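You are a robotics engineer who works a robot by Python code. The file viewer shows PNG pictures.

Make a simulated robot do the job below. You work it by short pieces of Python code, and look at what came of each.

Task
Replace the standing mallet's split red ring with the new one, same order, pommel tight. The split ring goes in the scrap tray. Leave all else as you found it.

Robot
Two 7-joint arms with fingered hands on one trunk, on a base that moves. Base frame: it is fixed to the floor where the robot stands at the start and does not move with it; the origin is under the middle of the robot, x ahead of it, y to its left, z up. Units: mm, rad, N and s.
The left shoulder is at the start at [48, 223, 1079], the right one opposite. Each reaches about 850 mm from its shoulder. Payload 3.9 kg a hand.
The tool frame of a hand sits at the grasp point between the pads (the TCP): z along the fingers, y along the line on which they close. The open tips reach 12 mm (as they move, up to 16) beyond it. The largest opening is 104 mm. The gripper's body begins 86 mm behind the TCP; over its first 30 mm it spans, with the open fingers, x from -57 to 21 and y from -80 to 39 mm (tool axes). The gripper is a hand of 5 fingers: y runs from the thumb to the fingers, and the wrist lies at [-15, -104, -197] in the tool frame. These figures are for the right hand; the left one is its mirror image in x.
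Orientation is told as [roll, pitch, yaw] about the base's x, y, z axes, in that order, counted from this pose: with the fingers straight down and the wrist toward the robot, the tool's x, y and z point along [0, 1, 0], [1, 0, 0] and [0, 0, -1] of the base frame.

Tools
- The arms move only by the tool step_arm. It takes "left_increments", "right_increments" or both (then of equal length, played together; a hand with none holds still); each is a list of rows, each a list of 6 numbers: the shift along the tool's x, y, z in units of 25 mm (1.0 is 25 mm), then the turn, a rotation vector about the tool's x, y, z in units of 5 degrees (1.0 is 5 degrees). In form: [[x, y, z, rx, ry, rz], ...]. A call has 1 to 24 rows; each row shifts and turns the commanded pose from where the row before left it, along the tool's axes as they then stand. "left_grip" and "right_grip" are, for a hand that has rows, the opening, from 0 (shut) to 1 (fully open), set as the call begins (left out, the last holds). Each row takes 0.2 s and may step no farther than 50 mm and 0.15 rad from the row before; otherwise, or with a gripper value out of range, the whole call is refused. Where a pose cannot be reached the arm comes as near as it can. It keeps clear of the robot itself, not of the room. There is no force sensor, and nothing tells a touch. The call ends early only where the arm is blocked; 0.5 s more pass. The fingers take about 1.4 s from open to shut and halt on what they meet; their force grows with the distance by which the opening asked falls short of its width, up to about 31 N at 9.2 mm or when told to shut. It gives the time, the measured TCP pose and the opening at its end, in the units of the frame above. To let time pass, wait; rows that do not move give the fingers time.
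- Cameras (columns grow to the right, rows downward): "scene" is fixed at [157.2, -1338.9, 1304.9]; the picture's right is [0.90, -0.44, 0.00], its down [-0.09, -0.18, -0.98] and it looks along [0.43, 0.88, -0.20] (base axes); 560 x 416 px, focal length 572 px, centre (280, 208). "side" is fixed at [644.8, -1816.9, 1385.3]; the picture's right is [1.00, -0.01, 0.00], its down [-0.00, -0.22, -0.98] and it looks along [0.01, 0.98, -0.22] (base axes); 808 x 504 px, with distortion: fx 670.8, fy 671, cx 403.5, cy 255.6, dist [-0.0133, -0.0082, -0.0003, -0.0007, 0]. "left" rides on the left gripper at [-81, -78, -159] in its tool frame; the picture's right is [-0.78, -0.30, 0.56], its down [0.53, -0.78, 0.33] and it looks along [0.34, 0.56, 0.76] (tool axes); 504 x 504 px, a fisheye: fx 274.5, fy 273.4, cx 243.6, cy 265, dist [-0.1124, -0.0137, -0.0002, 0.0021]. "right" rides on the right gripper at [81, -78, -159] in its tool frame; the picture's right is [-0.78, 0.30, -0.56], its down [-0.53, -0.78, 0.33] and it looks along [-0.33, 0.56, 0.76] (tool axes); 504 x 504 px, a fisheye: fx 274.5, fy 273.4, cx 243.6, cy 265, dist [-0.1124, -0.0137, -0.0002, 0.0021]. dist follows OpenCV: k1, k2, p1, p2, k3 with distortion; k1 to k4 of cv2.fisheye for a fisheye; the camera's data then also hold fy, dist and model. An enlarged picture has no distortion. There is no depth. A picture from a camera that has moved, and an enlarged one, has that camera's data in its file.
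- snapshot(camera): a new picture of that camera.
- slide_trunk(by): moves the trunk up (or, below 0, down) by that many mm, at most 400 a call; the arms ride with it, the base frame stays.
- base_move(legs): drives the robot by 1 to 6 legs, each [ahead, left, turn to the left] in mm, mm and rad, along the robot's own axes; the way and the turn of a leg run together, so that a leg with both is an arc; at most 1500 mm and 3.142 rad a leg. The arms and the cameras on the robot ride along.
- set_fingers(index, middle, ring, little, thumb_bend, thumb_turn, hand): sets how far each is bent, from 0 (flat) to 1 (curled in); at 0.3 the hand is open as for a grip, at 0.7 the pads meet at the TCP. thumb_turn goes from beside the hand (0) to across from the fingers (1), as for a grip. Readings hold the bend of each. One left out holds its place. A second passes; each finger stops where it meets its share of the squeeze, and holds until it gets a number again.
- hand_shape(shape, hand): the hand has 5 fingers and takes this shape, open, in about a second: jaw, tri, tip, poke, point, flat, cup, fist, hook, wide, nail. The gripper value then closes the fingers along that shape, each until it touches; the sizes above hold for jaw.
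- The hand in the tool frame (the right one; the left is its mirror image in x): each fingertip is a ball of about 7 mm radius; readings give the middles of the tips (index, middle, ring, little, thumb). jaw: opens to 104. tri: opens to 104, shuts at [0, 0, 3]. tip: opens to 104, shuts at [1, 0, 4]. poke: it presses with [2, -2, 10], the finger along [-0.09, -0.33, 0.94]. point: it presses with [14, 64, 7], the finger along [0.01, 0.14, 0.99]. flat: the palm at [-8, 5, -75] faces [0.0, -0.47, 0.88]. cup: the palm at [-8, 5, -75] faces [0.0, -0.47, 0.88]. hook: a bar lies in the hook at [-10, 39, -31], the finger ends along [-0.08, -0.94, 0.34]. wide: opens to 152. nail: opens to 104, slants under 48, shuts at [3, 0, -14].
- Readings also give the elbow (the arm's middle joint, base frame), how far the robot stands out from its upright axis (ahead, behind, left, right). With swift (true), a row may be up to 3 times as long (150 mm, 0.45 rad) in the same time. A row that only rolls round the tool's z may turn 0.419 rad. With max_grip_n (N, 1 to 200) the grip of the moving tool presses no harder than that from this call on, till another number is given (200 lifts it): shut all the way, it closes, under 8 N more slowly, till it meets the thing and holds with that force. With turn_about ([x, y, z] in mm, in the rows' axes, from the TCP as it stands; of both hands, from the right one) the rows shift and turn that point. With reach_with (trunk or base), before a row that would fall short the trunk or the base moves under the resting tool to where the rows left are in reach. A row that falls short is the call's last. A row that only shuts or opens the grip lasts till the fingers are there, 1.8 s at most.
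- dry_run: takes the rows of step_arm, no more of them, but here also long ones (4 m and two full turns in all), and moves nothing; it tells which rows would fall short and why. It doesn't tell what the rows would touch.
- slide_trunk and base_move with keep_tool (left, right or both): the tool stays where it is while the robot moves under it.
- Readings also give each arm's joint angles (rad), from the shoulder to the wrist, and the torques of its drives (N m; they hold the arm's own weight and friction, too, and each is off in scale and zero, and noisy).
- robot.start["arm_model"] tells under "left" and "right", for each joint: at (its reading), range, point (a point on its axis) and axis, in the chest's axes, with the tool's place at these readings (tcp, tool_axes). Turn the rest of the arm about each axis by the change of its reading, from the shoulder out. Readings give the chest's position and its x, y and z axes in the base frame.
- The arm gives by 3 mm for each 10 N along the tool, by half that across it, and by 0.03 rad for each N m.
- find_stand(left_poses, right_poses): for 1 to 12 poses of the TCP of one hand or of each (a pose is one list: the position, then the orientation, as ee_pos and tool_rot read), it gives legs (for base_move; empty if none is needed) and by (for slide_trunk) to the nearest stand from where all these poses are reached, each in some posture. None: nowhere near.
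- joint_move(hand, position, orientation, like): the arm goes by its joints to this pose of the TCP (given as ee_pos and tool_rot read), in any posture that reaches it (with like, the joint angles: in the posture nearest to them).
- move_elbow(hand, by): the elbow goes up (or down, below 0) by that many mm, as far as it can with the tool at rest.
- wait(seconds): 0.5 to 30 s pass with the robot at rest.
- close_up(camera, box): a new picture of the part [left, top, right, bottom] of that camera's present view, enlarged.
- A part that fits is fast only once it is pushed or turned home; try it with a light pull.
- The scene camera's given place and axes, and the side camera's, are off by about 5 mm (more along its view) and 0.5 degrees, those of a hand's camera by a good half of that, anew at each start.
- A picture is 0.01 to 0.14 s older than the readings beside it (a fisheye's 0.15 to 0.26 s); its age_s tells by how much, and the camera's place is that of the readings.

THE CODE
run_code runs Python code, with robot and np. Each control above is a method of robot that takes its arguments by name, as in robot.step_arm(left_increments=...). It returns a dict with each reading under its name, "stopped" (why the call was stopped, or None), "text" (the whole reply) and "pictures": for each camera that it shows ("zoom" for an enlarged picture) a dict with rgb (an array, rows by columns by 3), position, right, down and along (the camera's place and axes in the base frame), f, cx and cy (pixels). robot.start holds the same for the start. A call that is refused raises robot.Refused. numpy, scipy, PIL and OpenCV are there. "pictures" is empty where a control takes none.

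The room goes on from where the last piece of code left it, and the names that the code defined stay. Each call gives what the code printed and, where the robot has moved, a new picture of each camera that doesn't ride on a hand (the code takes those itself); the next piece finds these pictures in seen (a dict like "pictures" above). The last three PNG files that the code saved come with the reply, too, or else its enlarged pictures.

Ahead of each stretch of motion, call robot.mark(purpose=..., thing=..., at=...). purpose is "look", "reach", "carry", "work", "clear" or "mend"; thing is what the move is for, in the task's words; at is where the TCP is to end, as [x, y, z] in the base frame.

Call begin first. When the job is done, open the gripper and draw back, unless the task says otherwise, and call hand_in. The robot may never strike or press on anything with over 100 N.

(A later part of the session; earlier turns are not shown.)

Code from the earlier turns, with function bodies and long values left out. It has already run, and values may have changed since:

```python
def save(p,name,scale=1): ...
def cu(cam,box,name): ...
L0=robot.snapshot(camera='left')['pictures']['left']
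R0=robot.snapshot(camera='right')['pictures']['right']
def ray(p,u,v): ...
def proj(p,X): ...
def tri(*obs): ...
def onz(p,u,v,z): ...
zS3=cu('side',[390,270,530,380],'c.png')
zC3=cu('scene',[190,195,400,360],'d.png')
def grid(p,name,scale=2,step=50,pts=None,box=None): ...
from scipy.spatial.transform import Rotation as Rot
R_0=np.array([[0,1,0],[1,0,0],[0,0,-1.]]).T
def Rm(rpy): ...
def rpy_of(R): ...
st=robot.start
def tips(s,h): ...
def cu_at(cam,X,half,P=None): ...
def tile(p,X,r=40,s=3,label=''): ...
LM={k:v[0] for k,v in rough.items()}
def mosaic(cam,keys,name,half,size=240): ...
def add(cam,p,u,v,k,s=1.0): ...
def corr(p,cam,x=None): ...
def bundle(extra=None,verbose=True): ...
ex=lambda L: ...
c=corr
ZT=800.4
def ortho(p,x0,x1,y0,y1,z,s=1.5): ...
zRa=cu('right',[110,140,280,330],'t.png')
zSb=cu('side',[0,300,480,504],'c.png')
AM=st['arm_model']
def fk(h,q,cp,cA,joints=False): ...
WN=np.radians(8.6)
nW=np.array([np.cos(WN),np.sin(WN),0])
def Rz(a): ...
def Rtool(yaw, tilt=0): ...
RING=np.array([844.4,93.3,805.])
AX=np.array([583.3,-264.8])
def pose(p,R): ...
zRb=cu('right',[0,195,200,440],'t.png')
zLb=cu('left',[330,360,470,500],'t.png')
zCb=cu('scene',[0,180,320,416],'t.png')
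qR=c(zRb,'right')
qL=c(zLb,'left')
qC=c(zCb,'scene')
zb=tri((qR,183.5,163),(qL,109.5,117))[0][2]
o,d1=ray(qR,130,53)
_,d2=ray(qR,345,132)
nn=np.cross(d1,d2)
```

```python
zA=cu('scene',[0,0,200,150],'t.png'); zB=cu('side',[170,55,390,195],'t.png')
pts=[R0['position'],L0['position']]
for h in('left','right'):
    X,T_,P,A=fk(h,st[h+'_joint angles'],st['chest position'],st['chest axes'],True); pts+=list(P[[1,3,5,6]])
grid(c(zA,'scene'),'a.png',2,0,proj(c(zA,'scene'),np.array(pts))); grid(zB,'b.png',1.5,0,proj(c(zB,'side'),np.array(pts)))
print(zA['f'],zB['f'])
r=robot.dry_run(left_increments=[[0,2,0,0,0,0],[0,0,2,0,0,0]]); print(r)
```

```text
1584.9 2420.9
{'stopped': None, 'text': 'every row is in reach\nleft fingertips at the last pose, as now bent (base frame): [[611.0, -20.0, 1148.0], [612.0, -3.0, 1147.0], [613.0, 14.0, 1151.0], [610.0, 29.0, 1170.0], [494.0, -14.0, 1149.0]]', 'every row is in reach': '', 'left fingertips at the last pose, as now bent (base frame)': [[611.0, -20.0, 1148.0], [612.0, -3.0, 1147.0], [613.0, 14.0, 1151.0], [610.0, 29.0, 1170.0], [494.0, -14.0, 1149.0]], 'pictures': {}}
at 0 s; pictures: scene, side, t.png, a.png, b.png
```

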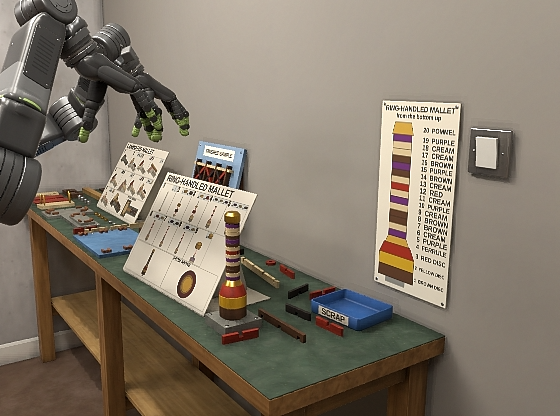

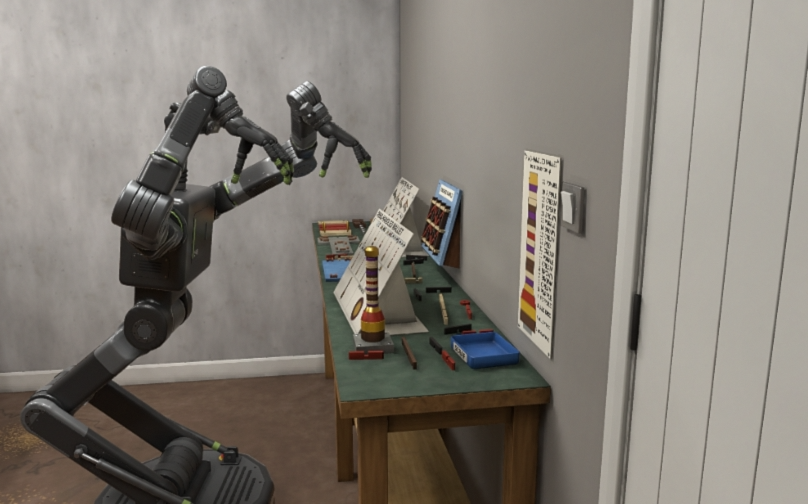

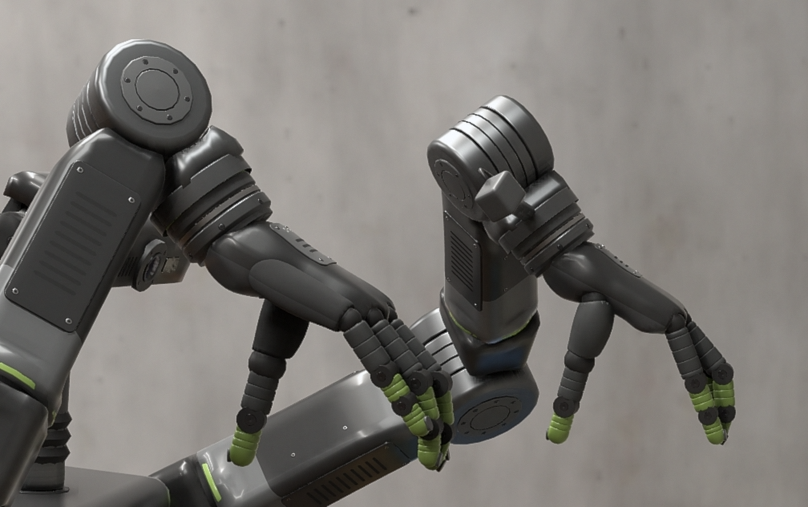

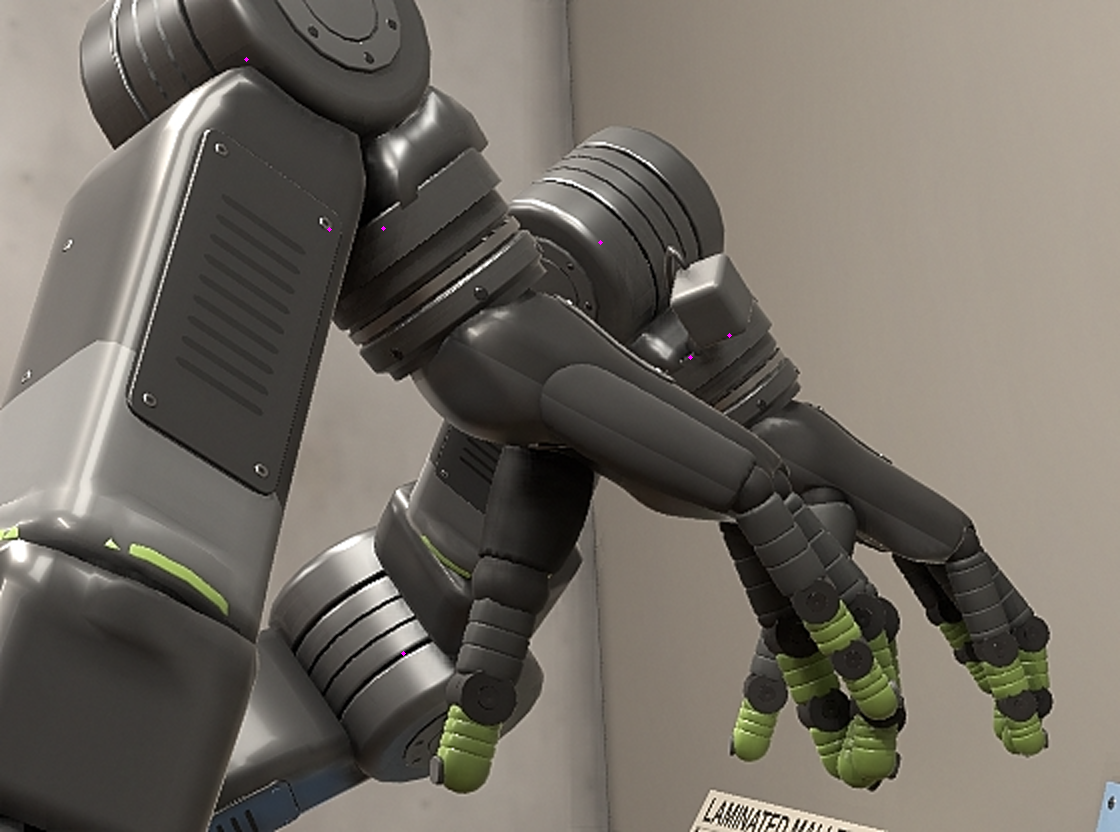

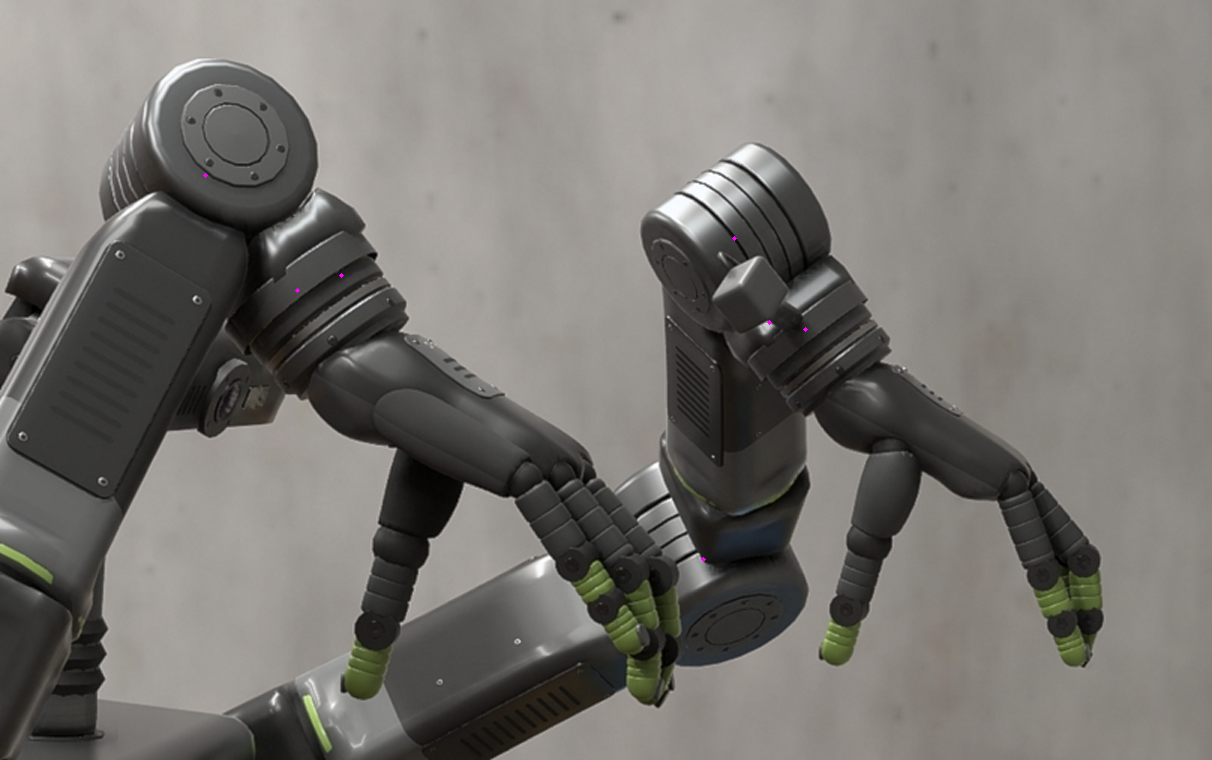

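```python
def rod(a,t):
    K=np.array([[0,-a[2],a[1]],[a[2],0,-a[0]],[-a[1],a[0],0]]); return np.eye(3)+np.sin(t)*K+(1-np.cos(t))*K@K
def onb(M):
    U,_,Vt=np.linalg.svd(np.array(M,float)); return U@Vt
MD={h:dict(P=np.array(AM[h]['point']),A=np.array([np.array(a)/np.linalg.norm(a) for a in AM[h]['axis']]),at=np.array(AM[h]['at']),tcp=np.array(AM[h]['tcp']),T=onb(np.array(AM[h]['tool_axes']).T),rg=np.array(AM[h]['range'])) for h in('left','right')}
def FK(h,q,ch):
    m=MD[h]; R=ch[1]; t=ch[0]; P=np.zeros((7,3)); A=np.zeros((7,3))
    for i in range(7):
        p=R@m['P'][i]+t; a=R@m['A'][i]; P[i]=p; A[i]=a
        Ri=rod(a,q[i]-m['at'][i]); R=Ri@R; t=Ri@(t-p)+p
    return R@m['tcp']+t,R@m['T'],P,A
def logR(R):
    v=np.array([R[2,1]-R[1,2],R[0,2]-R[2,0],R[1,0]-R[0,1]])/2; s=np.linalg.norm(v); cc=(np.trace(R)-1)/2
    if s<1e-6: return v if cc>0 else Rot.from_matrix(R).as_rotvec()
    return v/s*np.arctan2(s,cc)
def JAC(X,P,A): return np.vstack([np.cross(A,X-P).T/300,A.T])
def IK(h,q,ch,p,R,it=40,lim=True):
    q=np.array(q,float); rg=MD[h]['rg']
    for i in range(it):
        X,T,P,A=FK(h,q,ch); e=np.r_[(p-X)/300,logR(R@T.T)]
        if np.linalg.norm(e)<1e-4: break
        J=JAC(X,P,A); w=np.ones(7)
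        for k in range(3):
            Jw=J*w; dq=w*(Jw.T@np.linalg.solve(Jw@Jw.T+1e-4*np.eye(6),e))
            bad=((q<=rg[:,0]+1e-6)&(dq<0))|((q>=rg[:,1]-1e-6)&(dq>0))
            if not(lim and bad.any()): break
            w[bad]=0
        n=np.abs(dq).max()
        if n>.4: dq*=.4/n
        q=q+dq
        if lim: q=np.clip(q,rg[:,0],rg[:,1])
    return q,np.linalg.norm(e)
def chest_of(s): return np.array(s['chest position']),onb(np.array(s['chest axes']).T)
CH0=chest_of(st)
def chest_at(x,y,hd,dz=0):
    Rb=Rz(hd); return Rb@(CH0[0]-[2.4,-2.4,0])+[x,y,dz], Rb@CH0[1]
def margin(h,q): rg=MD[h]['rg']; return np.minimum(q-rg[:,0],rg[:,1]-q).min()
def family(h,q,ch,p,R,step=.06):
    out=[]
    q,e=IK(h,q,ch,p,R,80)
    if e>1e-3: return out
    out.append(q)
    for sg in(1,-1):
        qq=q.copy(); n0=None
        for k in range(120):
            X,T,P,A=FK(h,qq,ch); n=np.linalg.svd(JAC(X,P,A))[2][-1]
            if n0 is None: n=n*np.sign(n[np.argmax(abs(n))])*sg
            elif n@n0<0: n=-n
            n0=n; qq,e=IK(h,qq+step*n,ch,p,R,10,lim=False)
            if e>1e-3 or margin(h,qq)<0: break
            out.append(qq) if sg>0 else out.insert(0,qq)
    return out
# obstacles
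E0=LM['easelBR']; Eu=LM['easelBL']-E0; Ev=LM['easelTR']-E0; Elu=np.linalg.norm(Eu); Elv=np.linalg.norm(Ev); Eu=Eu/Elu; Ev=Ev-(Ev@Eu)*Eu; Ev/=np.linalg.norm(Ev); En=np.cross(Eu,Ev); En*=np.sign(En[0])
Eh=np.array([En[0],En[1],0]); Eh/=np.linalg.norm(Eh)
WP=np.array([938.,-298,0])
def d_easel(X):
    d=X-E0; a=d@Eu; b=d@Ev; n=d@En
    d1=np.sqrt(np.maximum(0,np.maximum(-a,a-Elu))**2+np.maximum(0,np.maximum(-b,b-Elv))**2+np.maximum(0,np.maximum(-n,n-6))**2)
    hb=d@Eh-(190-0.27*(X[...,2]-ZT)); 
    d2=np.sqrt(np.maximum(0,hb)**2+np.maximum(0,np.maximum(85-a,a-Elu+85))**2+np.maximum(0,-n)**2)
    return np.minimum(d1,d2)
def d_wall(X): return (WP-X)@nW
def d_mallet(X):
    r=np.linalg.norm(X[...,:2]-AX,axis=-1); rr=np.where(X[...,2]<905,35,17)
    return np.hypot(np.maximum(0,r-rr),np.maximum(0,X[...,2]-1052))
HS=np.array([[86,-86,-170,22],[50,-82,-165,14],[-15,-65,-145,42],[-15,-50,-125,38],[-15,-45,-100,32],[0,-10,-95,22],[-35,-10,-92,22],[10,22,-75,13],[-10,25,-78,13],[-28,22,-76,13],[-46,16,-72,12],[2,-45,-70,17],[0,-38,-45,12]],float)
def spheres(h,q,ch):
    X,T,P,A=FK(h,q,ch); hs=HS.copy()
    if h=='left': hs[:,0]*=-1
    S=[np.c_[hs[:,:3]@T.T+X,hs[:,3]]]
    S.append(np.array([[*(P[5]+A[5]*s),41] for s in(-22,22)]+[[*(P[3]+A[3]*s),50] for s in(-20,20)]))
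    S.append(np.array([[*(P[3]+(P[5]-P[3])*f),46] for f in np.linspace(.15,.88,8)]))
    S.append(np.array([[*(P[1]+(P[3]-P[1])*f),52] for f in np.linspace(0,.85,7)]))
    return np.vstack(S)
def clear(h,q,ch):
    S=spheres(h,q,ch); X=S[:,:3]
    return dict(easel=(d_easel(X)-S[:,3]).min(),wall=(d_wall(X)-S[:,3]).min(),mallet=(d_mallet(X[:2].tolist() and np.delete(X,range(3,13),0))-np.delete(S[:,3],range(3,13))).min())
rng=np.random.default_rng(0)
def allfam(h,ch,p,R,seeds=8,q0=None):
    F=[]; rg=MD[h]['rg']
    for k in range(seeds):
        q=(MD[h]['at'] if q0 is None else q0) if k==0 else rg[:,0]+(rg[:,1]-rg[:,0])*(.1+.8*rng.random(7))
        q,e=IK(h,q,ch,p,R,60)
        if e>1e-3 or any(np.abs(np.array(f)-q).max(1).min()<.12 for f in F): continue
        f=family(h,q,ch,p,R,.1)
        if f: F.append(f)
    return F
def show(h,ch,p,R,seeds=8,q0=None,n=4):
    for f in allfam(h,ch,p,R,seeds,q0):
        print('  family',len(f))
        for i in np.unique(np.linspace(0,len(f)-1,n).astype(int)):
            q=f[i]; print('    ',q.round(2),'elb',FK(h,q,ch)[2][3].round(),{k:int(v) for k,v in clear(h,q,ch).items()})
ch=chest_at(240,-130,-30,120)
import time
for name,yaw,tilt in [('L+',85,-22),('L-',-81,35)]:
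    t0=time.time(); print(name); show('left',ch,RING+[0,0,6],Rtool(yaw,tilt),n=6); print(time.time()-t0)
```

```text
L+
  family 49
     [ 1.29  1.2  -1.75  1.84  0.71 -1.6   3.  ] elb [ 648.  240. 1139.] {'easel': 25, 'wall': 16, 'mallet': 240}
     [ 0.75  1.17 -1.09  1.84  0.54 -1.72  2.83] elb [ 619.  253. 1086.] {'easel': -29, 'wall': 16, 'mallet': 238}
     [ 0.3   0.92 -0.41  1.84  0.22 -1.86  2.49] elb [566. 239. 999.] {'easel': -44, 'wall': 16, 'mallet': 235}
     [ 0.2   0.51  0.03  1.84 -0.24 -1.85  2.01] elb [506. 163. 913.] {'easel': -46, 'wall': 16, 'mallet': 235}
     [ 0.32  0.01  0.44  1.84 -0.71 -1.59  1.51] elb [466.  13. 879.] {'easel': -46, 'wall': 16, 'mallet': 199}
     [ 0.66 -0.4   0.97  1.84 -1.04 -1.15  1.15] elb [ 480. -136.  937.] {'easel': -46, 'wall': 16, 'mallet': 83}
  family 19
     [ 0.65 -0.39  0.95  1.84  2.11  1.17 -1.98] elb [ 479. -132.  934.] {'easel': -46, 'wall': 16, 'mallet': 86}
     [ 0.52 -0.29  0.78  1.84  2.19  1.31 -1.89] elb [470. -93. 909.] {'easel': -46, 'wall': 16, 'mallet': 122}
     [ 0.39 -0.12  0.57  1.84  2.32  1.48 -1.74] elb [464. -31. 886.] {'easel': -46, 'wall': 16, 'mallet': 159}
     [ 0.31  0.02  0.43  1.84  2.44  1.6  -1.61] elb [466.  18. 879.] {'easel': -46, 'wall': 16, 'mallet': 203}
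     [ 0.24  0.22  0.26  1.84  2.62  1.74 -1.43] elb [477.  83. 883.] {'easel': -46, 'wall': 16, 'mallet': 236}
     [ 0.2   0.42  0.1   1.84  2.82  1.83 -1.22] elb [496. 141. 902.] {'easel': -46, 'wall': 16, 'mallet': 235}
  family 39
     [ 1.88 -0.13  2.56  1.84  1.18 -0.15 -2.17] elb [ 657. -147. 1239.] {'easel': 7, 'wall': 16, 'mallet': 155}
     [ 1.83 -0.21  2.47  1.84  0.74 -0.07 -1.65] elb [ 644. -166. 1222.] {'easel': -2, 'wall': 16, 'mallet': 128}
     [ 1.8  -0.23  2.44  1.84  0.19 -0.05 -1.08] elb [ 639. -172. 1215.] {'easel': -6, 'wall': 16, 'mallet': 118}
     [ 1.79 -0.25  2.41  1.84 -0.3  -0.05 -0.57] elb [ 636. -177. 1210.] {'easel': -9, 'wall': 16, 'mallet': 110}
     [ 1.76 -0.28  2.37  1.84 -0.84 -0.08  0.01] elb [ 629. -184. 1201.] {'easel': -14, 'wall': 16, 'mallet': 98}
     [ 1.62 -0.39  2.18  1.84 -1.28 -0.24  0.57] elb [ 603. -205. 1162.] {'easel': -32, 'wall': 16, 'mallet': 50}
  family 14
     [ 1.88 -0.14  2.55  1.84 -1.98  0.14  1.  ] elb [ 655. -149. 1237.] {'easel': 6, 'wall': 16, 'mallet': 152}
     [ 1.85 -0.17  2.51  1.84 -2.1   0.11  1.15] elb [ 650. -157. 1231.] {'easel': 2, 'wall': 16, 'mallet': 141}
     [ 1.83 -0.2   2.48  1.84 -2.29  0.08  1.37] elb [ 646. -163. 1225.] {'easel': 0, 'wall': 16, 'mallet': 131}
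     [ 1.83 -0.21  2.47  1.84 -2.43  0.07  1.52] elb [ 644. -166. 1222.] {'easel': -2, 'wall': 16, 'mallet': 127}
     [ 1.82 -0.22  2.46  1.84 -2.64  0.06  1.73] elb [ 642. -169. 1219.] {'easel': -4, 'wall': 16, 'mallet': 123}
     [ 1.81 -0.23  2.44  1.84 -2.84  0.05  1.95] elb [ 640. -171. 1216.] {'easel': -5, 'wall': 16, 'mallet': 119}
  family 7
     [-1.06  2.54  0.05  1.84 -1.99  0.94  0.36] elb [ 709.   73. 1279.] {'easel': 43, 'wall': 16, 'mallet': 247}
     [-1.07  2.49  0.1   1.84 -2.02  0.99  0.33] elb [ 708.   89. 1274.] {'easel': 44, 'wall': 16, 'mallet': 247}
     [-1.07  2.43  0.15  1.84 -2.04  1.04  0.3 ] elb [ 707.  105. 1268.] {'easel': 44, 'wall': 16, 'mallet': 246}
     [-1.09  2.38  0.21  1.84 -2.07  1.1   0.27] elb [ 705.  120. 1262.] {'easel': 45, 'wall': 16, 'mallet': 246}
     [-1.1   2.33  0.26  1.84 -2.09  1.14  0.24] elb [ 702.  134. 1255.] {'easel': 45, 'wall': 16, 'mallet': 245}
     [-1.15  2.24  0.38  1.84 -2.14  1.23  0.18] elb [ 696.  160. 1239.] {'easel': 44, 'wall': 16, 'mallet': 245}
0.10588717460632324
L-
  family 64
     [ 1.96  1.63 -2.56  1.8   0.4  -0.02  0.11] elb [ 553.  329. 1179.] {'easel': 4, 'wall': 25, 'mallet': 322}
     [ 1.74  1.61 -2.35  1.8  -0.42 -0.02  0.94] elb [ 557.  327. 1183.] {'easel': 7, 'wall': 25, 'mallet': 322}
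     [ 1.11  1.6  -1.74  1.8  -1.04 -0.04  1.58] elb [ 561.  325. 1189.] {'easel': 10, 'wall': 25, 'mallet': 322}
     [ 0.28  1.61 -0.94  1.8  -1.24 -0.07  1.8 ] elb [ 567.  321. 1196.] {'easel': 14, 'wall': 25, 'mallet': 322}
     [-0.62  1.81 -0.23  1.8  -1.39 -0.3   2.12] elb [ 608.  287. 1238.] {'easel': 18, 'wall': 25, 'mallet': 322}
     [-1.1   2.53 -0.51  1.8  -1.1  -1.08  2.52] elb [ 710.   87. 1269.] {'easel': 18, 'wall': 25, 'mallet': 307}
  family 2
     [ 1.95  1.63 -2.55  1.8  -2.79  0.02 -2.98] elb [ 553.  329. 1180.] {'easel': 5, 'wall': 25, 'mallet': 322}
     [ 1.94  1.63 -2.54  1.8  -2.86  0.02 -2.91] elb [ 554.  329. 1180.] {'easel': 5, 'wall': 25, 'mallet': 322}
  family 62
     [ 1.27 -0.05  1.9   1.8  -0.32 -1.82 -2.96] elb [ 648. -103. 1053.] {'easel': -39, 'wall': 25, 'mallet': 102}
     [ 0.7  -0.08  1.34  1.8   0.3  -1.83 -2.33] elb [544. -53. 923.] {'easel': -46, 'wall': 25, 'mallet': 134}
     [ 0.15  0.22  0.82  1.8   0.85 -1.46 -1.77] elb [452. 106. 881.] {'easel': -46, 'wall': 25, 'mallet': 288}
     [-0.3   0.79  0.41  1.8   1.23 -0.81 -1.36] elb [445. 288. 985.] {'easel': -28, 'wall': 25, 'mallet': 322}
     [-0.77  1.42  0.27  1.8   1.35 -0.12 -0.93] elb [ 534.  336. 1155.] {'easel': -6, 'wall': 25, 'mallet': 322}
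     [-1.15  1.51  0.55  1.8   0.56 -0.03 -0.05] elb [ 553.  329. 1178.] {'easel': 4, 'wall': 25, 'mallet': 322}
  family 49
     [-1.12  1.51  0.53  1.8  -2.5   0.03  3.  ] elb [ 552.  329. 1178.] {'easel': 4, 'wall': 25, 'mallet': 322}
     [-0.89  1.47  0.34  1.8  -1.92  0.07  2.38] elb [ 544.  333. 1167.] {'easel': -1, 'wall': 25, 'mallet': 322}
     [-0.45  1.05  0.3   1.8  -1.81  0.53  1.92] elb [ 473.  327. 1054.] {'easel': -17, 'wall': 25, 'mallet': 322}
     [-0.14  0.56  0.54  1.8  -2.03  1.07  1.65] elb [434. 230. 931.] {'easel': -40, 'wall': 25, 'mallet': 322}
     [ 0.25  0.13  0.91  1.8  -2.39  1.56  1.28] elb [466.  68. 879.] {'easel': -46, 'wall': 25, 'mallet': 248}
     [ 0.71 -0.09  1.36  1.8  -2.86  1.84  0.8 ] elb [548. -56. 926.] {'easel': -46, 'wall': 25, 'mallet': 131}
0.11875319480895996
at 0 s; pictures: none, as the robot has not moved
```

```python
FS=np.array([[4,27,6,8.5],[6,28,-10,9.5],[8,28,-35,10],[10,28,-60,10],[0,-27,6,8.5],[0,-32,-12,10],[-11,20,-25,12],[-28,20,-25,12],[-44,18,-32,11],[-11,30,-45,11],[-28,30,-45,11],[-46,25,-50,11]],float)
def hand_sph(h,p,R):
    hs=np.vstack([HS,FS]).copy()
    if h=='left': hs[:,0]*=-1
    return np.c_[hs[:,:3]@R.T+p,hs[:,3]]
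for h in('left','right'):
    print(h)
    for psi in range(-120,121,15):
        row=[]
        for tilt in(-30,-20,-15,-10,-5,0,5,10,15,20,30):
            R=Rtool(8.6+psi,tilt); S=hand_sph(h,RING-R[:,2]*6+[0,0,3],R)
            row.append(int(min((d_wall(S[:,:3])-S[:,3]).min(),(d_easel(S[:,:3])-S[:,3]).min())))
        print(psi,row)
```

```text
left
-120 [-117, -97, -86, -75, -64, -53, -42, -30, -19, -7, 12]
-105 [-110, -88, -76, -64, -51, -39, -26, -13, -3, 0, 9]
-90 [-96, -73, -61, -48, -36, -23, -17, -13, -9, -5, 3]
-75 [-76, -54, -44, -38, -32, -27, -22, -17, -13, -9, 0]
-60 [-54, -46, -41, -37, -33, -29, -24, -20, -15, -10, -2]
-45 [-45, -38, -36, -33, -30, -27, -23, -19, -15, -11, -3]
-30 [-32, -29, -28, -26, -23, -21, -19, -16, -13, -10, -4]
-15 [-18, -17, -16, -15, -14, -13, -12, -10, -9, -8, -5]
0 [-6, -6, -6, -6, -6, -6, -6, -6, -6, -6, -6]
15 [-1, -2, -2, -3, -4, -5, -7, -8, -9, -11, -13]
30 [0, 0, 0, -1, -2, -5, -8, -10, -13, -16, -22]
45 [3, 3, 3, 2, 1, -2, -6, -11, -18, -26, -42]
60 [9, 8, 8, 7, -5, -19, -32, -44, -56, -67, -85]
75 [15, 14, -1, -17, -33, -48, -63, -77, -89, -101, -122]
90 [22, -8, -25, -42, -58, -73, -88, -103, -116, -128, -150]
105 [2, -30, -46, -62, -78, -93, -107, -121, -134, -146, -167]
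120 [-19, -48, -63, -77, -91, -105, -118, -130, -142, -153, -171]
right
-120 [-171, -153, -142, -130, -118, -105, -91, -77, -63, -48, -19]
-105 [-167, -146, -134, -121, -107, -93, -78, -62, -46, -30, 2]
-90 [-150, -128, -116, -103, -88, -73, -58, -42, -25, -8, 22]
-75 [-122, -101, -89, -77, -63, -48, -33, -17, -1, 14, 15]
-60 [-85, -67, -56, -44, -32, -19, -5, 7, 8, 8, 9]
-45 [-42, -26, -18, -11, -6, -2, 1, 2, 3, 3, 3]
-30 [-22, -16, -13, -10, -8, -5, -2, -1, 0, 0, 0]
-15 [-13, -11, -9, -8, -7, -5, -4, -3, -2, -2, -1]
0 [-6, -6, -6, -6, -6, -6, -6, -6, -6, -6, -6]
15 [-5, -8, -9, -10, -12, -13, -14, -15, -16, -17, -18]
30 [-4, -10, -13, -16, -19, -21, -23, -26, -28, -29, -32]
45 [-3, -11, -15, -19, -23, -27, -30, -33, -36, -38, -45]
60 [-2, -10, -15, -20, -24, -29, -33, -37, -41, -46, -54]
75 [0, -9, -13, -17, -22, -27, -32, -38, -44, -54, -76]
90 [3, -5, -9, -13, -17, -23, -36, -48, -61, -73, -96]
105 [9, 0, -3, -13, -26, -39, -51, -64, -76, -88, -110]
120 [12, -7, -19, -30, -42, -53, -64, -75, -86, -97, -117]
at 0 s; pictures: none, as the robot has not moved
```

```python
def base_x(y,dist=215): return 527.9-0.1385*(y+566.2)-dist/np.cos(np.radians(7.9))
def best(h,ch,p,R,seeds=8):
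    b=(-999,None)
    for f in allfam(h,ch,p,R,seeds):
        for q in f[::2]:
            mg=margin(h,q)
            if mg<.08 or q[3]<.35: continue
            S=spheres(h,q,ch)[len(HS):]
            s=min((d_easel(S[:,:3])-S[:,3]).min(),(d_wall(S[:,:3])-S[:,3]).min(),(d_mallet(S[:,:3])-S[:,3]).min())
            if s>b[0]: b=(s,q)
    return b
t0=time.time()
for h,psi,tilt in [('left',68,-17),('left',-105,28),('right',110,-30),('right',-68,17)]:
    R=Rtool(8.6+psi,tilt); p=RING-R[:,2]*6+[0,0,3]
    print(h,psi,tilt)
    for dz in(0,180):
        print(' dz',dz)
        for y in(-400,-300,-200,-100,0,100,200):
            row=[]
            for hd in(-60,-45,-30,-15,0,15,30,45,60,75):
                ch=chest_at(base_x(y),y,hd,dz)
                sh=FK(h,MD[h]['at'],ch)[2][1]; w=p+R@np.array([-15 if h=='right' else 15,-104,-197])
                row.append(int(best(h,ch,p,R,5)[0]) if np.linalg.norm(sh-w)<630 else -999)
            print('  y',y,' '.join('%4d'%v if v>-999 else '   .' for v in row))
print(time.time()-t0)
```

```text
left 68 -17
 dz 0
  y -400    7   20   32   16   -5  -37  -40    .    .    .
  y -300   22   40   28   11  -11  -34  -37    .    .    .
  y -200   43   37   26   -4   -7  -20  -36    .    .    .
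  y -100   41   43   38   25    6  -18  -38    .    .    .
  y 0   38   34   15   31    2  -39    .    .    .    .
  y 100  -46   35    0   22  -22    .    .    .    .    .
  y 200   37  -50   29   -3    .    .    .    .    .    .
 dz 180
  y -400   18   50   43   27    8  -14  -37    .    .    .
  y -300   56   48   37   20    5  -14  -40    .    .    .
  y -200   57   55   31   28   15   -9  -46    .    .    .
  y -100   57   54   51   39   18  -13    .    .    .    .
  y 0   28   55   44   34    8    .    .    .    .    .
  y 100   54   54   49   22    .    .    .    .    .    .
  y 200   55   53   28    .    .    .    .    .    .    .
left -105 28
 dz 0
  y -400  -18   24   26   24  -41    .    .    .    .    .
  y -300  -10   27   28   28    9  -29    .    .    .    .
  y -200   30   31   32   31   11  -28  -35    .    .    .
  y -100   33   30   40   39   32    5  -36    .    .    .
  y 0   40   45   44   45   38   31  -28    .    .    .
  y 100   40   44   44   31   34   33    .    .    .    .
  y 200   45   44   29   33   32    .    .    .    .    .
 dz 180
  y -400    .   -7   27   15    .    .    .    .    .    .
  y -300   24   24   30   30   14    .    .    .    .    .
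  y -200   23   26   34   19   30   -2    .    .    .    .
  y -100   35   39   44   42   36    4    .    .    .    .
  y 0   38   44   45   44   42  -12    .    .    .    .
  y 100   32   45   44   45   45    .    .    .    .    .
  y 200   43   44   45   37   18    .    .    .    .    .
right 110 -30
 dz 0
  y -400    .    .    .    .    .    .    .   23   20   40
  y -300    .    .    .    .    .    .   24   24   19   17
  y -200    .    .    .    .    .    0   26   13   19   22
  y -100    .    .    .    .  -36    0   21   30   34   39
  y 0    .    .    .    .  -36   -4   12   33   33   26
  y 100    .    .    .  -36  -30  -12   25   27  -34   26
  y 200    .    .    .    .  -27   10   20  -36   19   24
 dz 180
  y -400    .    .    .    .    .    .    .    .   39   39
  y -300    .    .    .    .    .    .    .   34   40   39
  y -200    .    .    .    .    .    .   33   33   40   39
  y -100    .    .    .    .    .   -9   37   40   39   40
  y 0    .    .    .    .  -29   21   33   38   38   19
  y 100    .    .    .    .  -18   18   28   30   23   19
  y 200    .    .    .    .  -21   22   26   26   20   19
right -68 17
 dz 0
  y -400    .    .    .    .    .    .    .    .    .  -22
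  y -300    .    .    .    .    .    .    .    .   -4   -9
  y -200    .    .    .    .    .    .  -39   11    8    0
  y -100    .    .    .    .    .  -39    5   32   11  -22
  y 0    .    .    .    .  -40   -6   19   16  -13   50
  y 100    .    .    .    .  -23   -1   15    8   46   52
  y 200    .    .    .  -35  -21  -11  -10   23   49   58
 dz 180
  y -400    .    .    .    .    .    .    .    .    .    .
  y -300    .    .    .    .    .    .    .    .   -8   41
  y -200    .    .    .    .    .    .    .   10   45   61
  y -100    .    .    .    .    .    .   10   42   59   58
  y 0    .    .    .    .    .    2   32   51   63   63
  y 100    .    .    .    .  -16   14   35   49   55   65
  y 200    .    .    .  -44  -10   14   28   42   65   64
17.90467095375061
at 0 s; pictures: none, as the robot has not moved
```

```python
for y,hd,dz in[(-100,-35,180),(-150,-42,180)]:
    ch=chest_at(base_x(y),y,hd,dz); print('=====',base_x(y),y,hd,dz)
    R=Rtool(8.6+68,-17); print('ring'); show('left',ch,RING-R[:,2]*6+[0,0,3],R,12,n=5)
    print('tray'); show('left',ch,np.array([860,-300,815.]),Rtool(10,-10),12,n=4)
```

```text
===== 246.27128393807092 -100 -35 180
ring
  family 51
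     [ 1.24  1.19 -1.88  1.79  0.69 -1.45  3.  ] elb [ 683.  234. 1190.] {'easel': 47, 'wall': 15, 'mallet': 253}
     [ 0.53  1.15 -0.98  1.79  0.48 -1.61  2.76] elb [ 637.  260. 1126.] {'easel': 10, 'wall': 15, 'mallet': 250}
     [ 0.08  0.72 -0.15  1.79  0.01 -1.75  2.23] elb [ 542.  230. 1009.] {'easel': -44, 'wall': 15, 'mallet': 245}
     [ 0.16  0.11  0.38  1.79 -0.55 -1.57  1.59] elb [461.  80. 933.] {'easel': -46, 'wall': 15, 'mallet': 242}
     [ 0.6  -0.39  1.07  1.79 -0.97 -1.06  1.06] elb [ 472. -116.  986.] {'easel': -46, 'wall': 15, 'mallet': 102}
  family 28
     [ 1.69  1.05 -2.5   1.79 -2.3   1.27  0.05] elb [ 715.  188. 1240.] {'easel': 53, 'wall': 15, 'mallet': 256}
     [ 1.38  1.17 -2.06  1.79 -2.41  1.41 -0.09] elb [ 692.  224. 1203.] {'easel': 49, 'wall': 15, 'mallet': 254}
     [ 0.97  1.21 -1.54  1.79 -2.52  1.52 -0.23] elb [ 667.  247. 1168.] {'easel': 41, 'wall': 15, 'mallet': 252}
     [ 0.56  1.16 -1.02  1.79 -2.65  1.61 -0.37] elb [ 639.  260. 1129.] {'easel': 13, 'wall': 15, 'mallet': 250}
     [ 0.23  1.   -0.52  1.79 -2.85  1.7  -0.6 ] elb [ 596.  260. 1073.] {'easel': -33, 'wall': 15, 'mallet': 247}
  family 7
     [ 1.63 -0.21  2.4   1.79  2.84  0.13  2.56] elb [ 644. -171. 1219.] {'easel': 1, 'wall': 15, 'mallet': 123}
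     [ 1.62 -0.22  2.39  1.79  2.77  0.14  2.63] elb [ 642. -172. 1217.] {'easel': 0, 'wall': 15, 'mallet': 120}
     [ 1.61 -0.24  2.37  1.79  2.64  0.15  2.78] elb [ 638. -175. 1212.] {'easel': -2, 'wall': 15, 'mallet': 114}
     [ 1.6  -0.25  2.36  1.79  2.58  0.15  2.85] elb [ 636. -177. 1210.] {'easel': -4, 'wall': 15, 'mallet': 111}
     [ 1.58 -0.26  2.33  1.78  2.45  0.17  3.  ] elb [ 631. -180. 1204.] {'easel': -7, 'wall': 15, 'mallet': 103}
tray
  family 44
     [ 1.7   0.21 -2.54  1.26  1.   -0.83  2.45] elb [ 710.  -79. 1239.] {'easel': 19, 'wall': 40, 'mallet': 93}
     [ 1.2   0.46 -1.56  1.26  0.49 -1.22  1.95] elb [ 703.   11. 1112.] {'easel': -1, 'wall': 40, 'mallet': 90}
     [ 0.71  0.21 -0.6   1.26 -0.11 -1.33  1.37] elb [602.  -5. 997.] {'easel': -50, 'wall': 40, 'mallet': 80}
     [ 0.64 -0.4   0.34  1.26 -0.78 -1.04  0.73] elb [ 478. -134. 1000.] {'easel': -7, 'wall': 40, 'mallet': 7}
  family 20
     [ 1.71  0.19 -2.57  1.26 -2.12  0.81 -0.68] elb [ 708.  -84. 1242.] {'easel': 20, 'wall': 40, 'mallet': 94}
     [ 1.53  0.37 -2.16  1.26 -2.34  1.02 -0.89] elb [ 722.  -32. 1193.] {'easel': 8, 'wall': 40, 'mallet': 91}
     [ 1.3   0.45 -1.73  1.26 -2.56  1.17 -1.1 ] elb [ 713.    2. 1136.] {'easel': 0, 'wall': 40, 'mallet': 90}
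     [ 1.02  0.43 -1.24  1.26 -2.84  1.29 -1.36] elb [ 679.   18. 1069.] {'easel': -26, 'wall': 40, 'mallet': 90}
  family 11
     [ 0.64  0.05 -0.34  1.26  2.84  1.29 -1.96] elb [562. -32. 980.] {'easel': -46, 'wall': 40, 'mallet': 64}
     [ 0.61 -0.07 -0.15  1.26  2.7   1.24 -2.09] elb [534. -58. 976.] {'easel': -43, 'wall': 40, 'mallet': 50}
     [ 0.6  -0.2   0.03  1.26  2.57  1.18 -2.22] elb [509. -86. 979.] {'easel': -31, 'wall': 40, 'mallet': 33}
     [ 0.63 -0.37  0.29  1.26  2.4   1.06 -2.38] elb [ 482. -126.  995.] {'easel': -11, 'wall': 40, 'mallet': 12}
===== 253.19628393807093 -150 -42 180
ring
  family 84
     [ 0.5   1.47 -1.22  1.88  0.59 -1.35  3.  ] elb [ 674.  212. 1211.] {'easel': 43, 'wall': 15, 'mallet': 253}
     [-0.36  0.94  0.09  1.88  0.23 -1.6   2.44] elb [ 562.  234. 1079.] {'easel': -43, 'wall': 15, 'mallet': 246}
     [ 0.21 -0.09  0.9   1.88 -0.6  -1.34  1.23] elb [458. -47. 932.] {'easel': -46, 'wall': 15, 'mallet': 165}
     [ 1.25 -0.21  2.03  1.88 -0.72 -0.56  0.14] elb [ 618. -242. 1107.] {'easel': -44, 'wall': 15, 'mallet': -7}
     [ 1.71  0.2   2.55  1.88  0.3  -0.36 -1.45] elb [ 726. -169. 1242.] {'easel': 32, 'wall': 15, 'mallet': 177}
  family 8
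     [-1.15  2.3  -0.16  1.88  0.81 -0.82 -2.61] elb [ 761.   28. 1300.] {'easel': 55, 'wall': 15, 'mallet': 259}
     [-1.14  2.25 -0.12  1.88  0.8  -0.87 -2.66] elb [ 759.   46. 1299.] {'easel': 55, 'wall': 15, 'mallet': 260}
     [-1.12  2.13 -0.04  1.88  0.79 -0.96 -2.77] elb [ 751.   80. 1293.] {'easel': 55, 'wall': 15, 'mallet': 262}
     [-1.12  2.02  0.05  1.88  0.77 -1.04 -2.88] elb [ 741.  112. 1283.] {'easel': 55, 'wall': 15, 'mallet': 260}
     [-1.15  1.92  0.16  1.88  0.74 -1.12 -2.97] elb [ 729.  140. 1271.] {'easel': 54, 'wall': 15, 'mallet': 258}
  family 37
     [ 1.72  1.4  -2.56  1.88 -2.48  1.25  0.01] elb [ 702.  183. 1242.] {'easel': 50, 'wall': 15, 'mallet': 255}
     [ 1.13  1.47 -1.9   1.88 -2.52  1.31 -0.08] elb [ 685.  201. 1224.] {'easel': 46, 'wall': 15, 'mallet': 254}
     [ 0.52  1.47 -1.24  1.88 -2.55  1.35 -0.14] elb [ 674.  211. 1211.] {'easel': 43, 'wall': 15, 'mallet': 253}
     [-0.07  1.4  -0.58  1.88 -2.6   1.41 -0.23] elb [ 656.  224. 1190.] {'easel': 35, 'wall': 15, 'mallet': 252}
     [-0.37  1.06 -0.    1.88 -2.83  1.57 -0.58] elb [ 586.  240. 1108.] {'easel': -20, 'wall': 15, 'mallet': 248}
tray
  family 48
     [ 1.74  0.52 -2.54  1.57  0.76 -0.93  2.61] elb [ 757.  -92. 1252.] {'easel': 35, 'wall': 40, 'mallet': 95}
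     [ 1.08  0.78 -1.48  1.57  0.42 -1.28  2.04] elb [ 733.   13. 1115.] {'easel': 10, 'wall': 40, 'mallet': 90}
     [ 0.47  0.38 -0.39  1.57 -0.1  -1.4   1.34] elb [604.  -6. 974.] {'easel': -50, 'wall': 40, 'mallet': 80}
     [ 0.51 -0.38  0.51  1.57 -0.66 -1.07  0.52] elb [ 460. -183.  978.] {'easel': 12, 'wall': 40, 'mallet': -20}
  family 12
     [ 0.41  0.16 -0.13  1.57  2.86  1.35 -2.05] elb [552. -46. 951.] {'easel': -46, 'wall': 40, 'mallet': 58}
     [ 0.4   0.01  0.04  1.57  2.75  1.3  -2.21] elb [521. -79. 947.] {'easel': -42, 'wall': 40, 'mallet': 39}
     [ 0.43 -0.19  0.26  1.57  2.61  1.2  -2.41] elb [ 485. -129.  954.] {'easel': -17, 'wall': 40, 'mallet': 11}
     [ 0.5  -0.37  0.49  1.57  2.49  1.08 -2.61] elb [ 461. -180.  976.] {'easel': 10, 'wall': 40, 'mallet': -18}
  family 21
     [ 1.74  0.53 -2.53  1.57 -2.39  0.93 -0.53] elb [ 757.  -90. 1251.] {'easel': 35, 'wall': 40, 'mallet': 95}
     [ 1.51  0.7  -2.12  1.57 -2.51  1.11 -0.78] elb [ 760.  -34. 1197.] {'easel': 23, 'wall': 40, 'mallet': 92}
     [ 1.18  0.78 -1.61  1.57 -2.68  1.25 -1.04] elb [ 741.    6. 1132.] {'easel': 12, 'wall': 40, 'mallet': 90}
     [ 0.84  0.73 -1.11  1.57 -2.86  1.35 -1.3 ] elb [ 704.   24. 1068.] {'easel': -14, 'wall': 40, 'mallet': 90}
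at 0 s; pictures: none, as the robot has not moved
```

```python
from scipy.spatial.transform import Slerp
def centre(h,q,ch,p,R,n=6,g=.3,pref=None):
    rg=MD[h]['rg']; mid=rg.mean(1); half=(rg[:,1]-rg[:,0])/2
    q,e=IK(h,q,ch,p,R)
    for k in range(n):
        X,T,P,A=FK(h,q,ch); nv=np.linalg.svd(JAC(X,P,A))[2][-1]
        u=(q-mid)/half; gr=u**5/half
        q,e=IK(h,q-nv*np.clip(g*(nv@gr),-.05,.05),ch,p,R,10)
    return q,e
def follow(h,q,ch,p1,R1,n=20,cen=True):
    X,T,_,_=FK(h,q,ch); rv=logR(R1@T.T); out=[]
    for f in np.linspace(0,1,n+1)[1:]:
        p=X+(p1-X)*f; R=Rot.from_rotvec(rv*f).as_matrix()@T
        q,e=centre(h,q,ch,p,R,2) if cen else IK(h,q,ch,p,R)
        out.append((q,e))
    return out
for y,hd,dz in[(-125,-40,180),(-125,-40,100),(-200,-40,180)]:
    ch=chest_at(base_x(y),y,hd,dz); print('=====',y,hd,dz)
    p=np.array([*AX,1046.])
    q=follow('right',MD['right']['at'],ch,p,Rtool(0))[-1][0]
    for sg in(1,-1):
        qq=q
        for a in range(0,271,30):
            qq,e=follow('right',qq,ch,p,Rtool(sg*a),6)[-1]
            if e>1e-3: break
            print(sg*a,qq.round(2),FK('right',qq,ch)[2][3].round(),{k:int(v) for k,v in clear('right',qq,ch).items()})
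```

```text
===== -125 -40 180
0 [ 1.87  0.16 -1.75  2.14 -2.17  1.21 -1.69] [ 369. -555. 1307.] {'easel': 117, 'wall': 309, 'mallet': 105}
30 [ 1.87  0.27 -1.78  2.07 -1.94  0.83 -2.38] [ 341. -580. 1308.] {'easel': 116, 'wall': 302, 'mallet': 105}
0 [ 1.87  0.16 -1.75  2.14 -2.17  1.21 -1.69] [ 369. -555. 1307.] {'easel': 117, 'wall': 309, 'mallet': 105}
-30 [ 1.92 -0.03 -1.77  2.07 -2.08  1.53 -1.15] [ 406. -507. 1325.] {'easel': 125, 'wall': 309, 'mallet': 105}
-60 [ 2.02 -0.21 -1.81  1.9  -1.79  1.68 -0.71] [ 430. -451. 1352.] {'easel': 117, 'wall': 275, 'mallet': 105}
-90 [ 2.07 -0.33 -1.86  1.66 -1.47  1.75 -0.37] [ 442. -410. 1360.] {'easel': 103, 'wall': 225, 'mallet': 105}
-120 [ 2.04 -0.4  -1.9   1.42 -1.2   1.83 -0.06] [ 450. -393. 1349.] {'easel': 92, 'wall': 202, 'mallet': 105}
-150 [ 1.97 -0.39 -1.91  1.23 -0.98  1.87  0.29] [ 454. -398. 1330.] {'easel': 91, 'wall': 200, 'mallet': 105}
-180 [ 1.91 -0.31 -1.89  1.16 -0.82  1.81  0.69] [ 450. -424. 1314.] {'easel': 96, 'wall': 190, 'mallet': 105}
-210 [ 1.87 -0.17 -1.84  1.23 -0.72  1.62  1.12] [ 434. -468. 1304.] {'easel': 104, 'wall': 207, 'mallet': 105}
-240 [ 1.85  0.   -1.8   1.41 -0.73  1.32  1.57] [ 404. -517. 1300.] {'easel': 94, 'wall': 246, 'mallet': 105}
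-270 [ 1.89  0.16 -1.83  1.65 -0.82  0.94  2.06] [ 369. -555. 1313.] {'easel': 99, 'wall': 285, 'mallet': 105}
===== -125 -40 100
0 [ 2.05  0.19 -1.63  2.12 -1.91  1.22 -1.78] [ 352. -551. 1287.] {'easel': 117, 'wall': 309, 'mallet': 105}
30 [ 1.96  0.3  -1.59  2.04 -1.7   0.96 -2.5 ] [ 330. -580. 1258.] {'easel': 116, 'wall': 302, 'mallet': 105}
0 [ 2.05  0.19 -1.63  2.12 -1.91  1.22 -1.78] [ 352. -551. 1287.] {'easel': 117, 'wall': 309, 'mallet': 105}
-30 [ 2.16  0.01 -1.67  2.05 -1.83  1.48 -1.23] [ 380. -500. 1319.] {'easel': 125, 'wall': 309, 'mallet': 105}
-60 [ 2.27 -0.17 -1.73  1.87 -1.57  1.63 -0.81] [ 399. -441. 1346.] {'easel': 117, 'wall': 275, 'mallet': 105}
-90 [ 2.32 -0.3  -1.8   1.64 -1.28  1.74 -0.49] [ 412. -397. 1350.] {'easel': 103, 'wall': 225, 'mallet': 105}
-120 [ 2.28 -0.38 -1.87  1.4  -1.02  1.86 -0.17] [ 425. -378. 1336.] {'easel': 92, 'wall': 202, 'mallet': 105}
-150 [ 2.2  -0.39 -1.9   1.21 -0.8   1.93  0.21] [ 436. -383. 1314.] {'easel': 91, 'wall': 201, 'mallet': 105}
-180 [ 2.12 -0.32 -1.89  1.13 -0.63  1.89  0.65] [ 436. -411. 1295.] {'easel': 96, 'wall': 191, 'mallet': 105}
-210 [ 2.06 -0.18 -1.84  1.2  -0.53  1.7   1.1 ] [ 423. -457. 1285.] {'easel': 104, 'wall': 207, 'mallet': 105}
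-240 [ 2.05 -0.   -1.81  1.39 -0.53  1.39  1.55] [ 393. -507. 1283.] {'easel': 94, 'wall': 246, 'mallet': 105}
-270 [ 2.09  0.16 -1.83  1.63 -0.6   1.01  2.02] [ 355. -542. 1297.] {'easel': 99, 'wall': 285, 'mallet': 105}
===== -200 -40 180
0 [ 1.94 -0.08 -1.76  2.11 -2.15  1.27 -1.48] [ 426. -566. 1329.] {'easel': 117, 'wall': 309, 'mallet': 105}
30 [ 1.91  0.06 -1.77  2.08 -2.05  0.89 -2.11] [ 400. -605. 1321.] {'easel': 116, 'wall': 302, 'mallet': 105}
0 [ 1.94 -0.08 -1.76  2.11 -2.15  1.27 -1.48] [ 426. -566. 1329.] {'easel': 117, 'wall': 309, 'mallet': 105}
-30 [ 1.98 -0.26 -1.75  2.   -1.99  1.57 -1.  ] [ 450. -511. 1340.] {'easel': 125, 'wall': 309, 'mallet': 105}
-60 [ 1.94 -0.4  -1.72  1.8  -1.78  1.82 -0.63] [ 467. -469. 1324.] {'easel': 117, 'wall': 275, 'mallet': 105}
at 0 s; pictures: none, as the robot has not moved
```

```python
def bestfam(h,ch,p,R,seed,mg=.2):
    b=(-999,None)
    for q in family(h,np.array(seed),ch,p,R,.08):
        if margin(h,q)<mg or q[3]<.35 or q[2]>0.3 or q[5]*seed[5]<0: continue
        S=spheres(h,q,ch)[len(HS):]
        s=min((d_easel(S[:,:3])-S[:,3]).min(),(d_wall(S[:,:3])-S[:,3]).min(),(d_mallet(S[:,:3])-S[:,3]).min())
        if s>b[0]: b=(s,q)
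    return b
for psi,tilt in[(55,-10),(68,-17)]:
  R=Rtool(8.6+psi,tilt); p=RING-R[:,2]*6+[0,0,3]
  for nm,seed in[('as now',[0.8,1.1,-1.3,1.79,0.5,-1.55,2.7]),('flipped',[1.38,1.17,-2.06,1.79,-2.41,1.41,-0.09])]:
    print(psi,nm)
    for y in(-250,-175,-100,-25,50):
        print('  y',y,' | '.join(' '.join('%4d'%bestfam('left',chest_at(base_x(y)-.2*dz,y,hd,dz),p,R,seed)[0] for hd in(-55,-45,-35,-25)) for dz in(60,180)))
```

```text
55 as now
  y -250   33   36   36  -17 |   37   39   27   24
  y -175   41   43   42   15 |   43   44   38   34
  y -100   46   41   29   39 | -999   50   47   41
  y -25   29   24   41   49 |   56   55   52   44
  y 50   19   33   45   50 |   60   58   52   41
55 flipped
  y -250   45   47   44  -17 |   45   52   27   25
  y -175   52   50   47   16 |   57   53   38   34
  y -100   54   53   28   38 |   58   50   47   41
  y -25   57   25   38   47 |   58   57   52   44
  y 50   18   32   48   50 |   62   59   52   41
68 as now
  y -250   10   12   13  -17 | -999 -999   15   14
  y -175   16   18   20   15 | -999   17   18   17
  y -100   13    8    5    5 |   20   22   22   20
  y -25 -999 -999 -999   -9 |   13   19   19   20
  y 50 -999 -999 -999 -999 |   16   19   17   20
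68 flipped
  y -250   42   43   38  -18 |   46   45   23   18
  y -175   47   44   42   15 |   50   36   34   29
  y -100   49   49   26   35 |   52   45   42   36
  y -25   53   26   39   45 |   54   52   46   37
  y 50   21   33   43   44 |   54   53   45   33
at 0 s; pictures: none, as the robot has not moved
```

```python
LOG=[]
def S_(r):
    global cur
    cur=r; LOG.append({k:v for k,v in r.items() if k!='pictures'}); return r
def brief(r=None,hs=('left','right')):
    r=r or cur
    print('stopped',r['stopped'],'t',r['time_s'],'chest',r['chest position'],'base',r['robot x, y, heading'])
    for h in hs:
        print(h,r[h+'_ee_pos'],np.degrees(r[h+'_tool_rot']).round(1),'w',r[h+'_grip_width'],'q',r[h+'_joint angles'],'elb',r[h+'_elbow'])
robot.mark(purpose='reach',thing='pommel of the standing mallet',at=[583,-265,1046])
r=S_(robot.slide_trunk(by=150,keep_tool='both'))
print(r['text'])
```

```text
time_s: 3.0
left_ee_pos: [504.1, -14.7, 1198.4]
left_tool_rot: [0.001, 0.004, 0.0]
left_grip_width: 103.6
left_shape: jaw
left_bend: [0.3, 0.3, 0.3, 0.3, 0.3, 0.97]
left_fingertips: [[-5.0, 57.6, 2.5], [10.9, 59.5, 3.2], [28.2, 60.1, 0.8], [42.6, 56.8, -17.8], [-0.2, -59.2, 2.0]]
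left_joint angles: [1.728, 0.225, -1.251, 1.574, 1.082, -1.749, 1.225]
left_joint torques: [17.11, 0.53, 7.84, -1.49, -0.72, 0.17, 0.06]
left_elbow: [332.9, 278.0, 1291.3]
right_ee_pos: [346.7, -340.3, 1222.0]
right_tool_rot: [0.002, 0.001, -0.001]
right_grip_width: 103.2
right_shape: jaw
right_bend: [0.3, 0.3, 0.3, 0.3, 0.3, 0.97]
right_fingertips: [[6.7, 57.3, 2.8], [-11.6, 59.1, 3.4], [-28.5, 58.9, 0.8], [-43.4, 56.9, -19.5], [0.2, -59.2, 2.0]]
right_joint angles: [2.089, 1.445, -1.393, 2.204, -1.557, 1.618, -2.382]
right_joint torques: [7.38, -5.99, 5.76, -2.87, -0.48, -0.5, -0.03]
right_elbow: [63.3, -545.5, 1271.9]
trunk travel left (down, up): [-350.0, 41.0]
robot x, y, heading: [2.4, -2.4, 0.003]
stands out: [580.0, 334.0, 344.0, 616.0]
chest position: [-27.6, -2.0, 1236.0]
chest axes: [[1.0, 0.0, -0.0081], [0.0, 1.0, 0.0018], [0.0081, -0.0018, 1.0]]
at 3 s; pictures: scene, side
```

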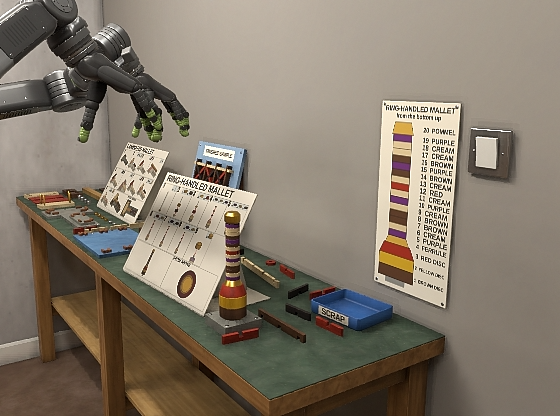

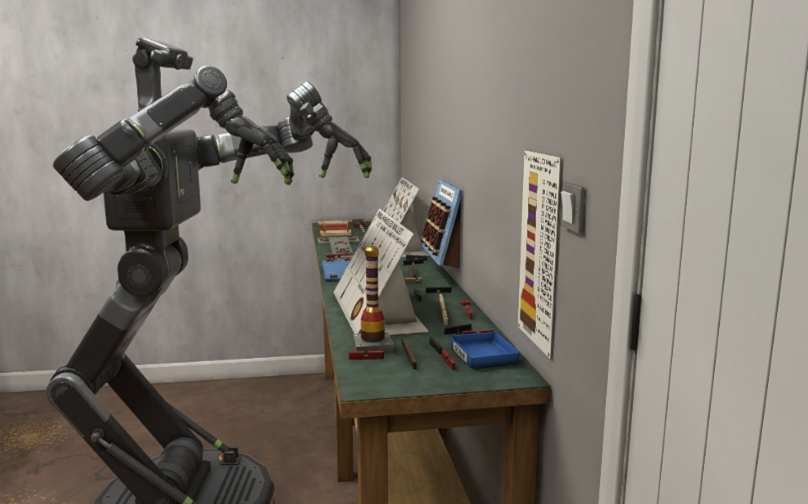

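```python
CH1=chest_of(cur)
def chest_at(x,y,hd,dz=0):
    Rb=Rz(hd-0.17); return Rb@(CH1[0]-[2.4,-2.4,0])+[x,y,dz], Rb@CH1[1]
qT=c(zS3,'side'); qC3=c(zC3,'scene'); qRa=c(zRa,'right')
print('tray rim',tri((qT,460,402),(qC3,443,313)),tri((qT,675,378),(qC3,526,279)),tri((qT,563,286),(qC3,403,239)),tri((qT,362,306),(qC3,322,267)))
Rr=Rtool(8.6+66,-16); pr=RING-Rr[:,2]*6+[0,0,3]
seedF=[1.38,1.17,-2.06,1.79,-2.41,1.41,-0.09]
def yawrange(ch,z=1046.):
    p=np.array([*AX,z]); q=follow('right',np.array(cur['right_joint angles']),ch,p,Rtool(-30))[-1][0]; out=[]
    for sg in(1,-1):
        qq=q; last=-30
        for a in range(10,261,10):
            qq,e=follow('right',qq,ch,p,Rtool(-30+sg*a),2)[-1]
            if e>1e-3 or margin('right',qq)<.05: break
            last=-30+sg*a
        out.append(last)
    return out
for y in(-175,-125,-75,-25):
    for hd in(-55,-47,-40,-33):
        ch=chest_at(base_x(y),y,hd)
        a=bestfam('left',ch,pr,Rr,seedF)
        b=max((bestfam('left',ch,np.array([850,-300,815.]),Rtool(yw,tl),[1.7,.4,-2.3,1.3,-2.3,1,-.7])[0],yw,tl) for yw in(-30,0,30,60,90) for tl in(-16,))
        print(y,hd,'ring',int(a[0]),'tray',int(b[0]),b[1:],'right yaw',yawrange(ch))
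```

```text
tray rim (array([ 810. , -411.9,  831.9]), [0.2, 0.2]) (array([ 920.2, -379.4,  831.3]), [0.5, 0.5]) (array([ 885.5, -233. ,  826.6]), [0.9, 0.9]) (array([ 773.3, -272.4,  830.1]), [0.7, 0.7])
-175 -55 ring 55 tray 67 (90, -16) right yaw [30, -30]
-175 -47 ring 51 tray 67 (90, -16) right yaw [40, -50]
-175 -40 ring 38 tray 48 (90, -16) right yaw [40, -70]
-175 -33 ring 36 tray 41 (-30, -16) right yaw [50, -90]
-125 -55 ring 56 tray 60 (90, -16) right yaw [30, -50]
-125 -47 ring 48 tray 52 (-30, -16) right yaw [30, -70]
-125 -40 ring 46 tray 46 (-30, -16) right yaw [40, -100]
-125 -33 ring 42 tray 37 (-30, -16) right yaw [40, -290]
-75 -55 ring 55 tray 55 (-30, -16) right yaw [20, -70]
-75 -47 ring 55 tray 49 (-30, -16) right yaw [30, -100]
-75 -40 ring 51 tray 41 (-30, -16) right yaw [30, -290]
-75 -33 ring 47 tray 29 (-30, -16) right yaw [30, -290]
-25 -55 ring 55 tray 52 (-30, -16) right yaw [20, -90]
-25 -47 ring 55 tray 44 (-30, -16) right yaw [20, -120]
-25 -40 ring 54 tray 32 (-30, -16) right yaw [20, -150]
-25 -33 ring 48 tray 13 (-30, -16) right yaw [30, -290]
at 3 s; pictures: none, as the robot has not moved
```

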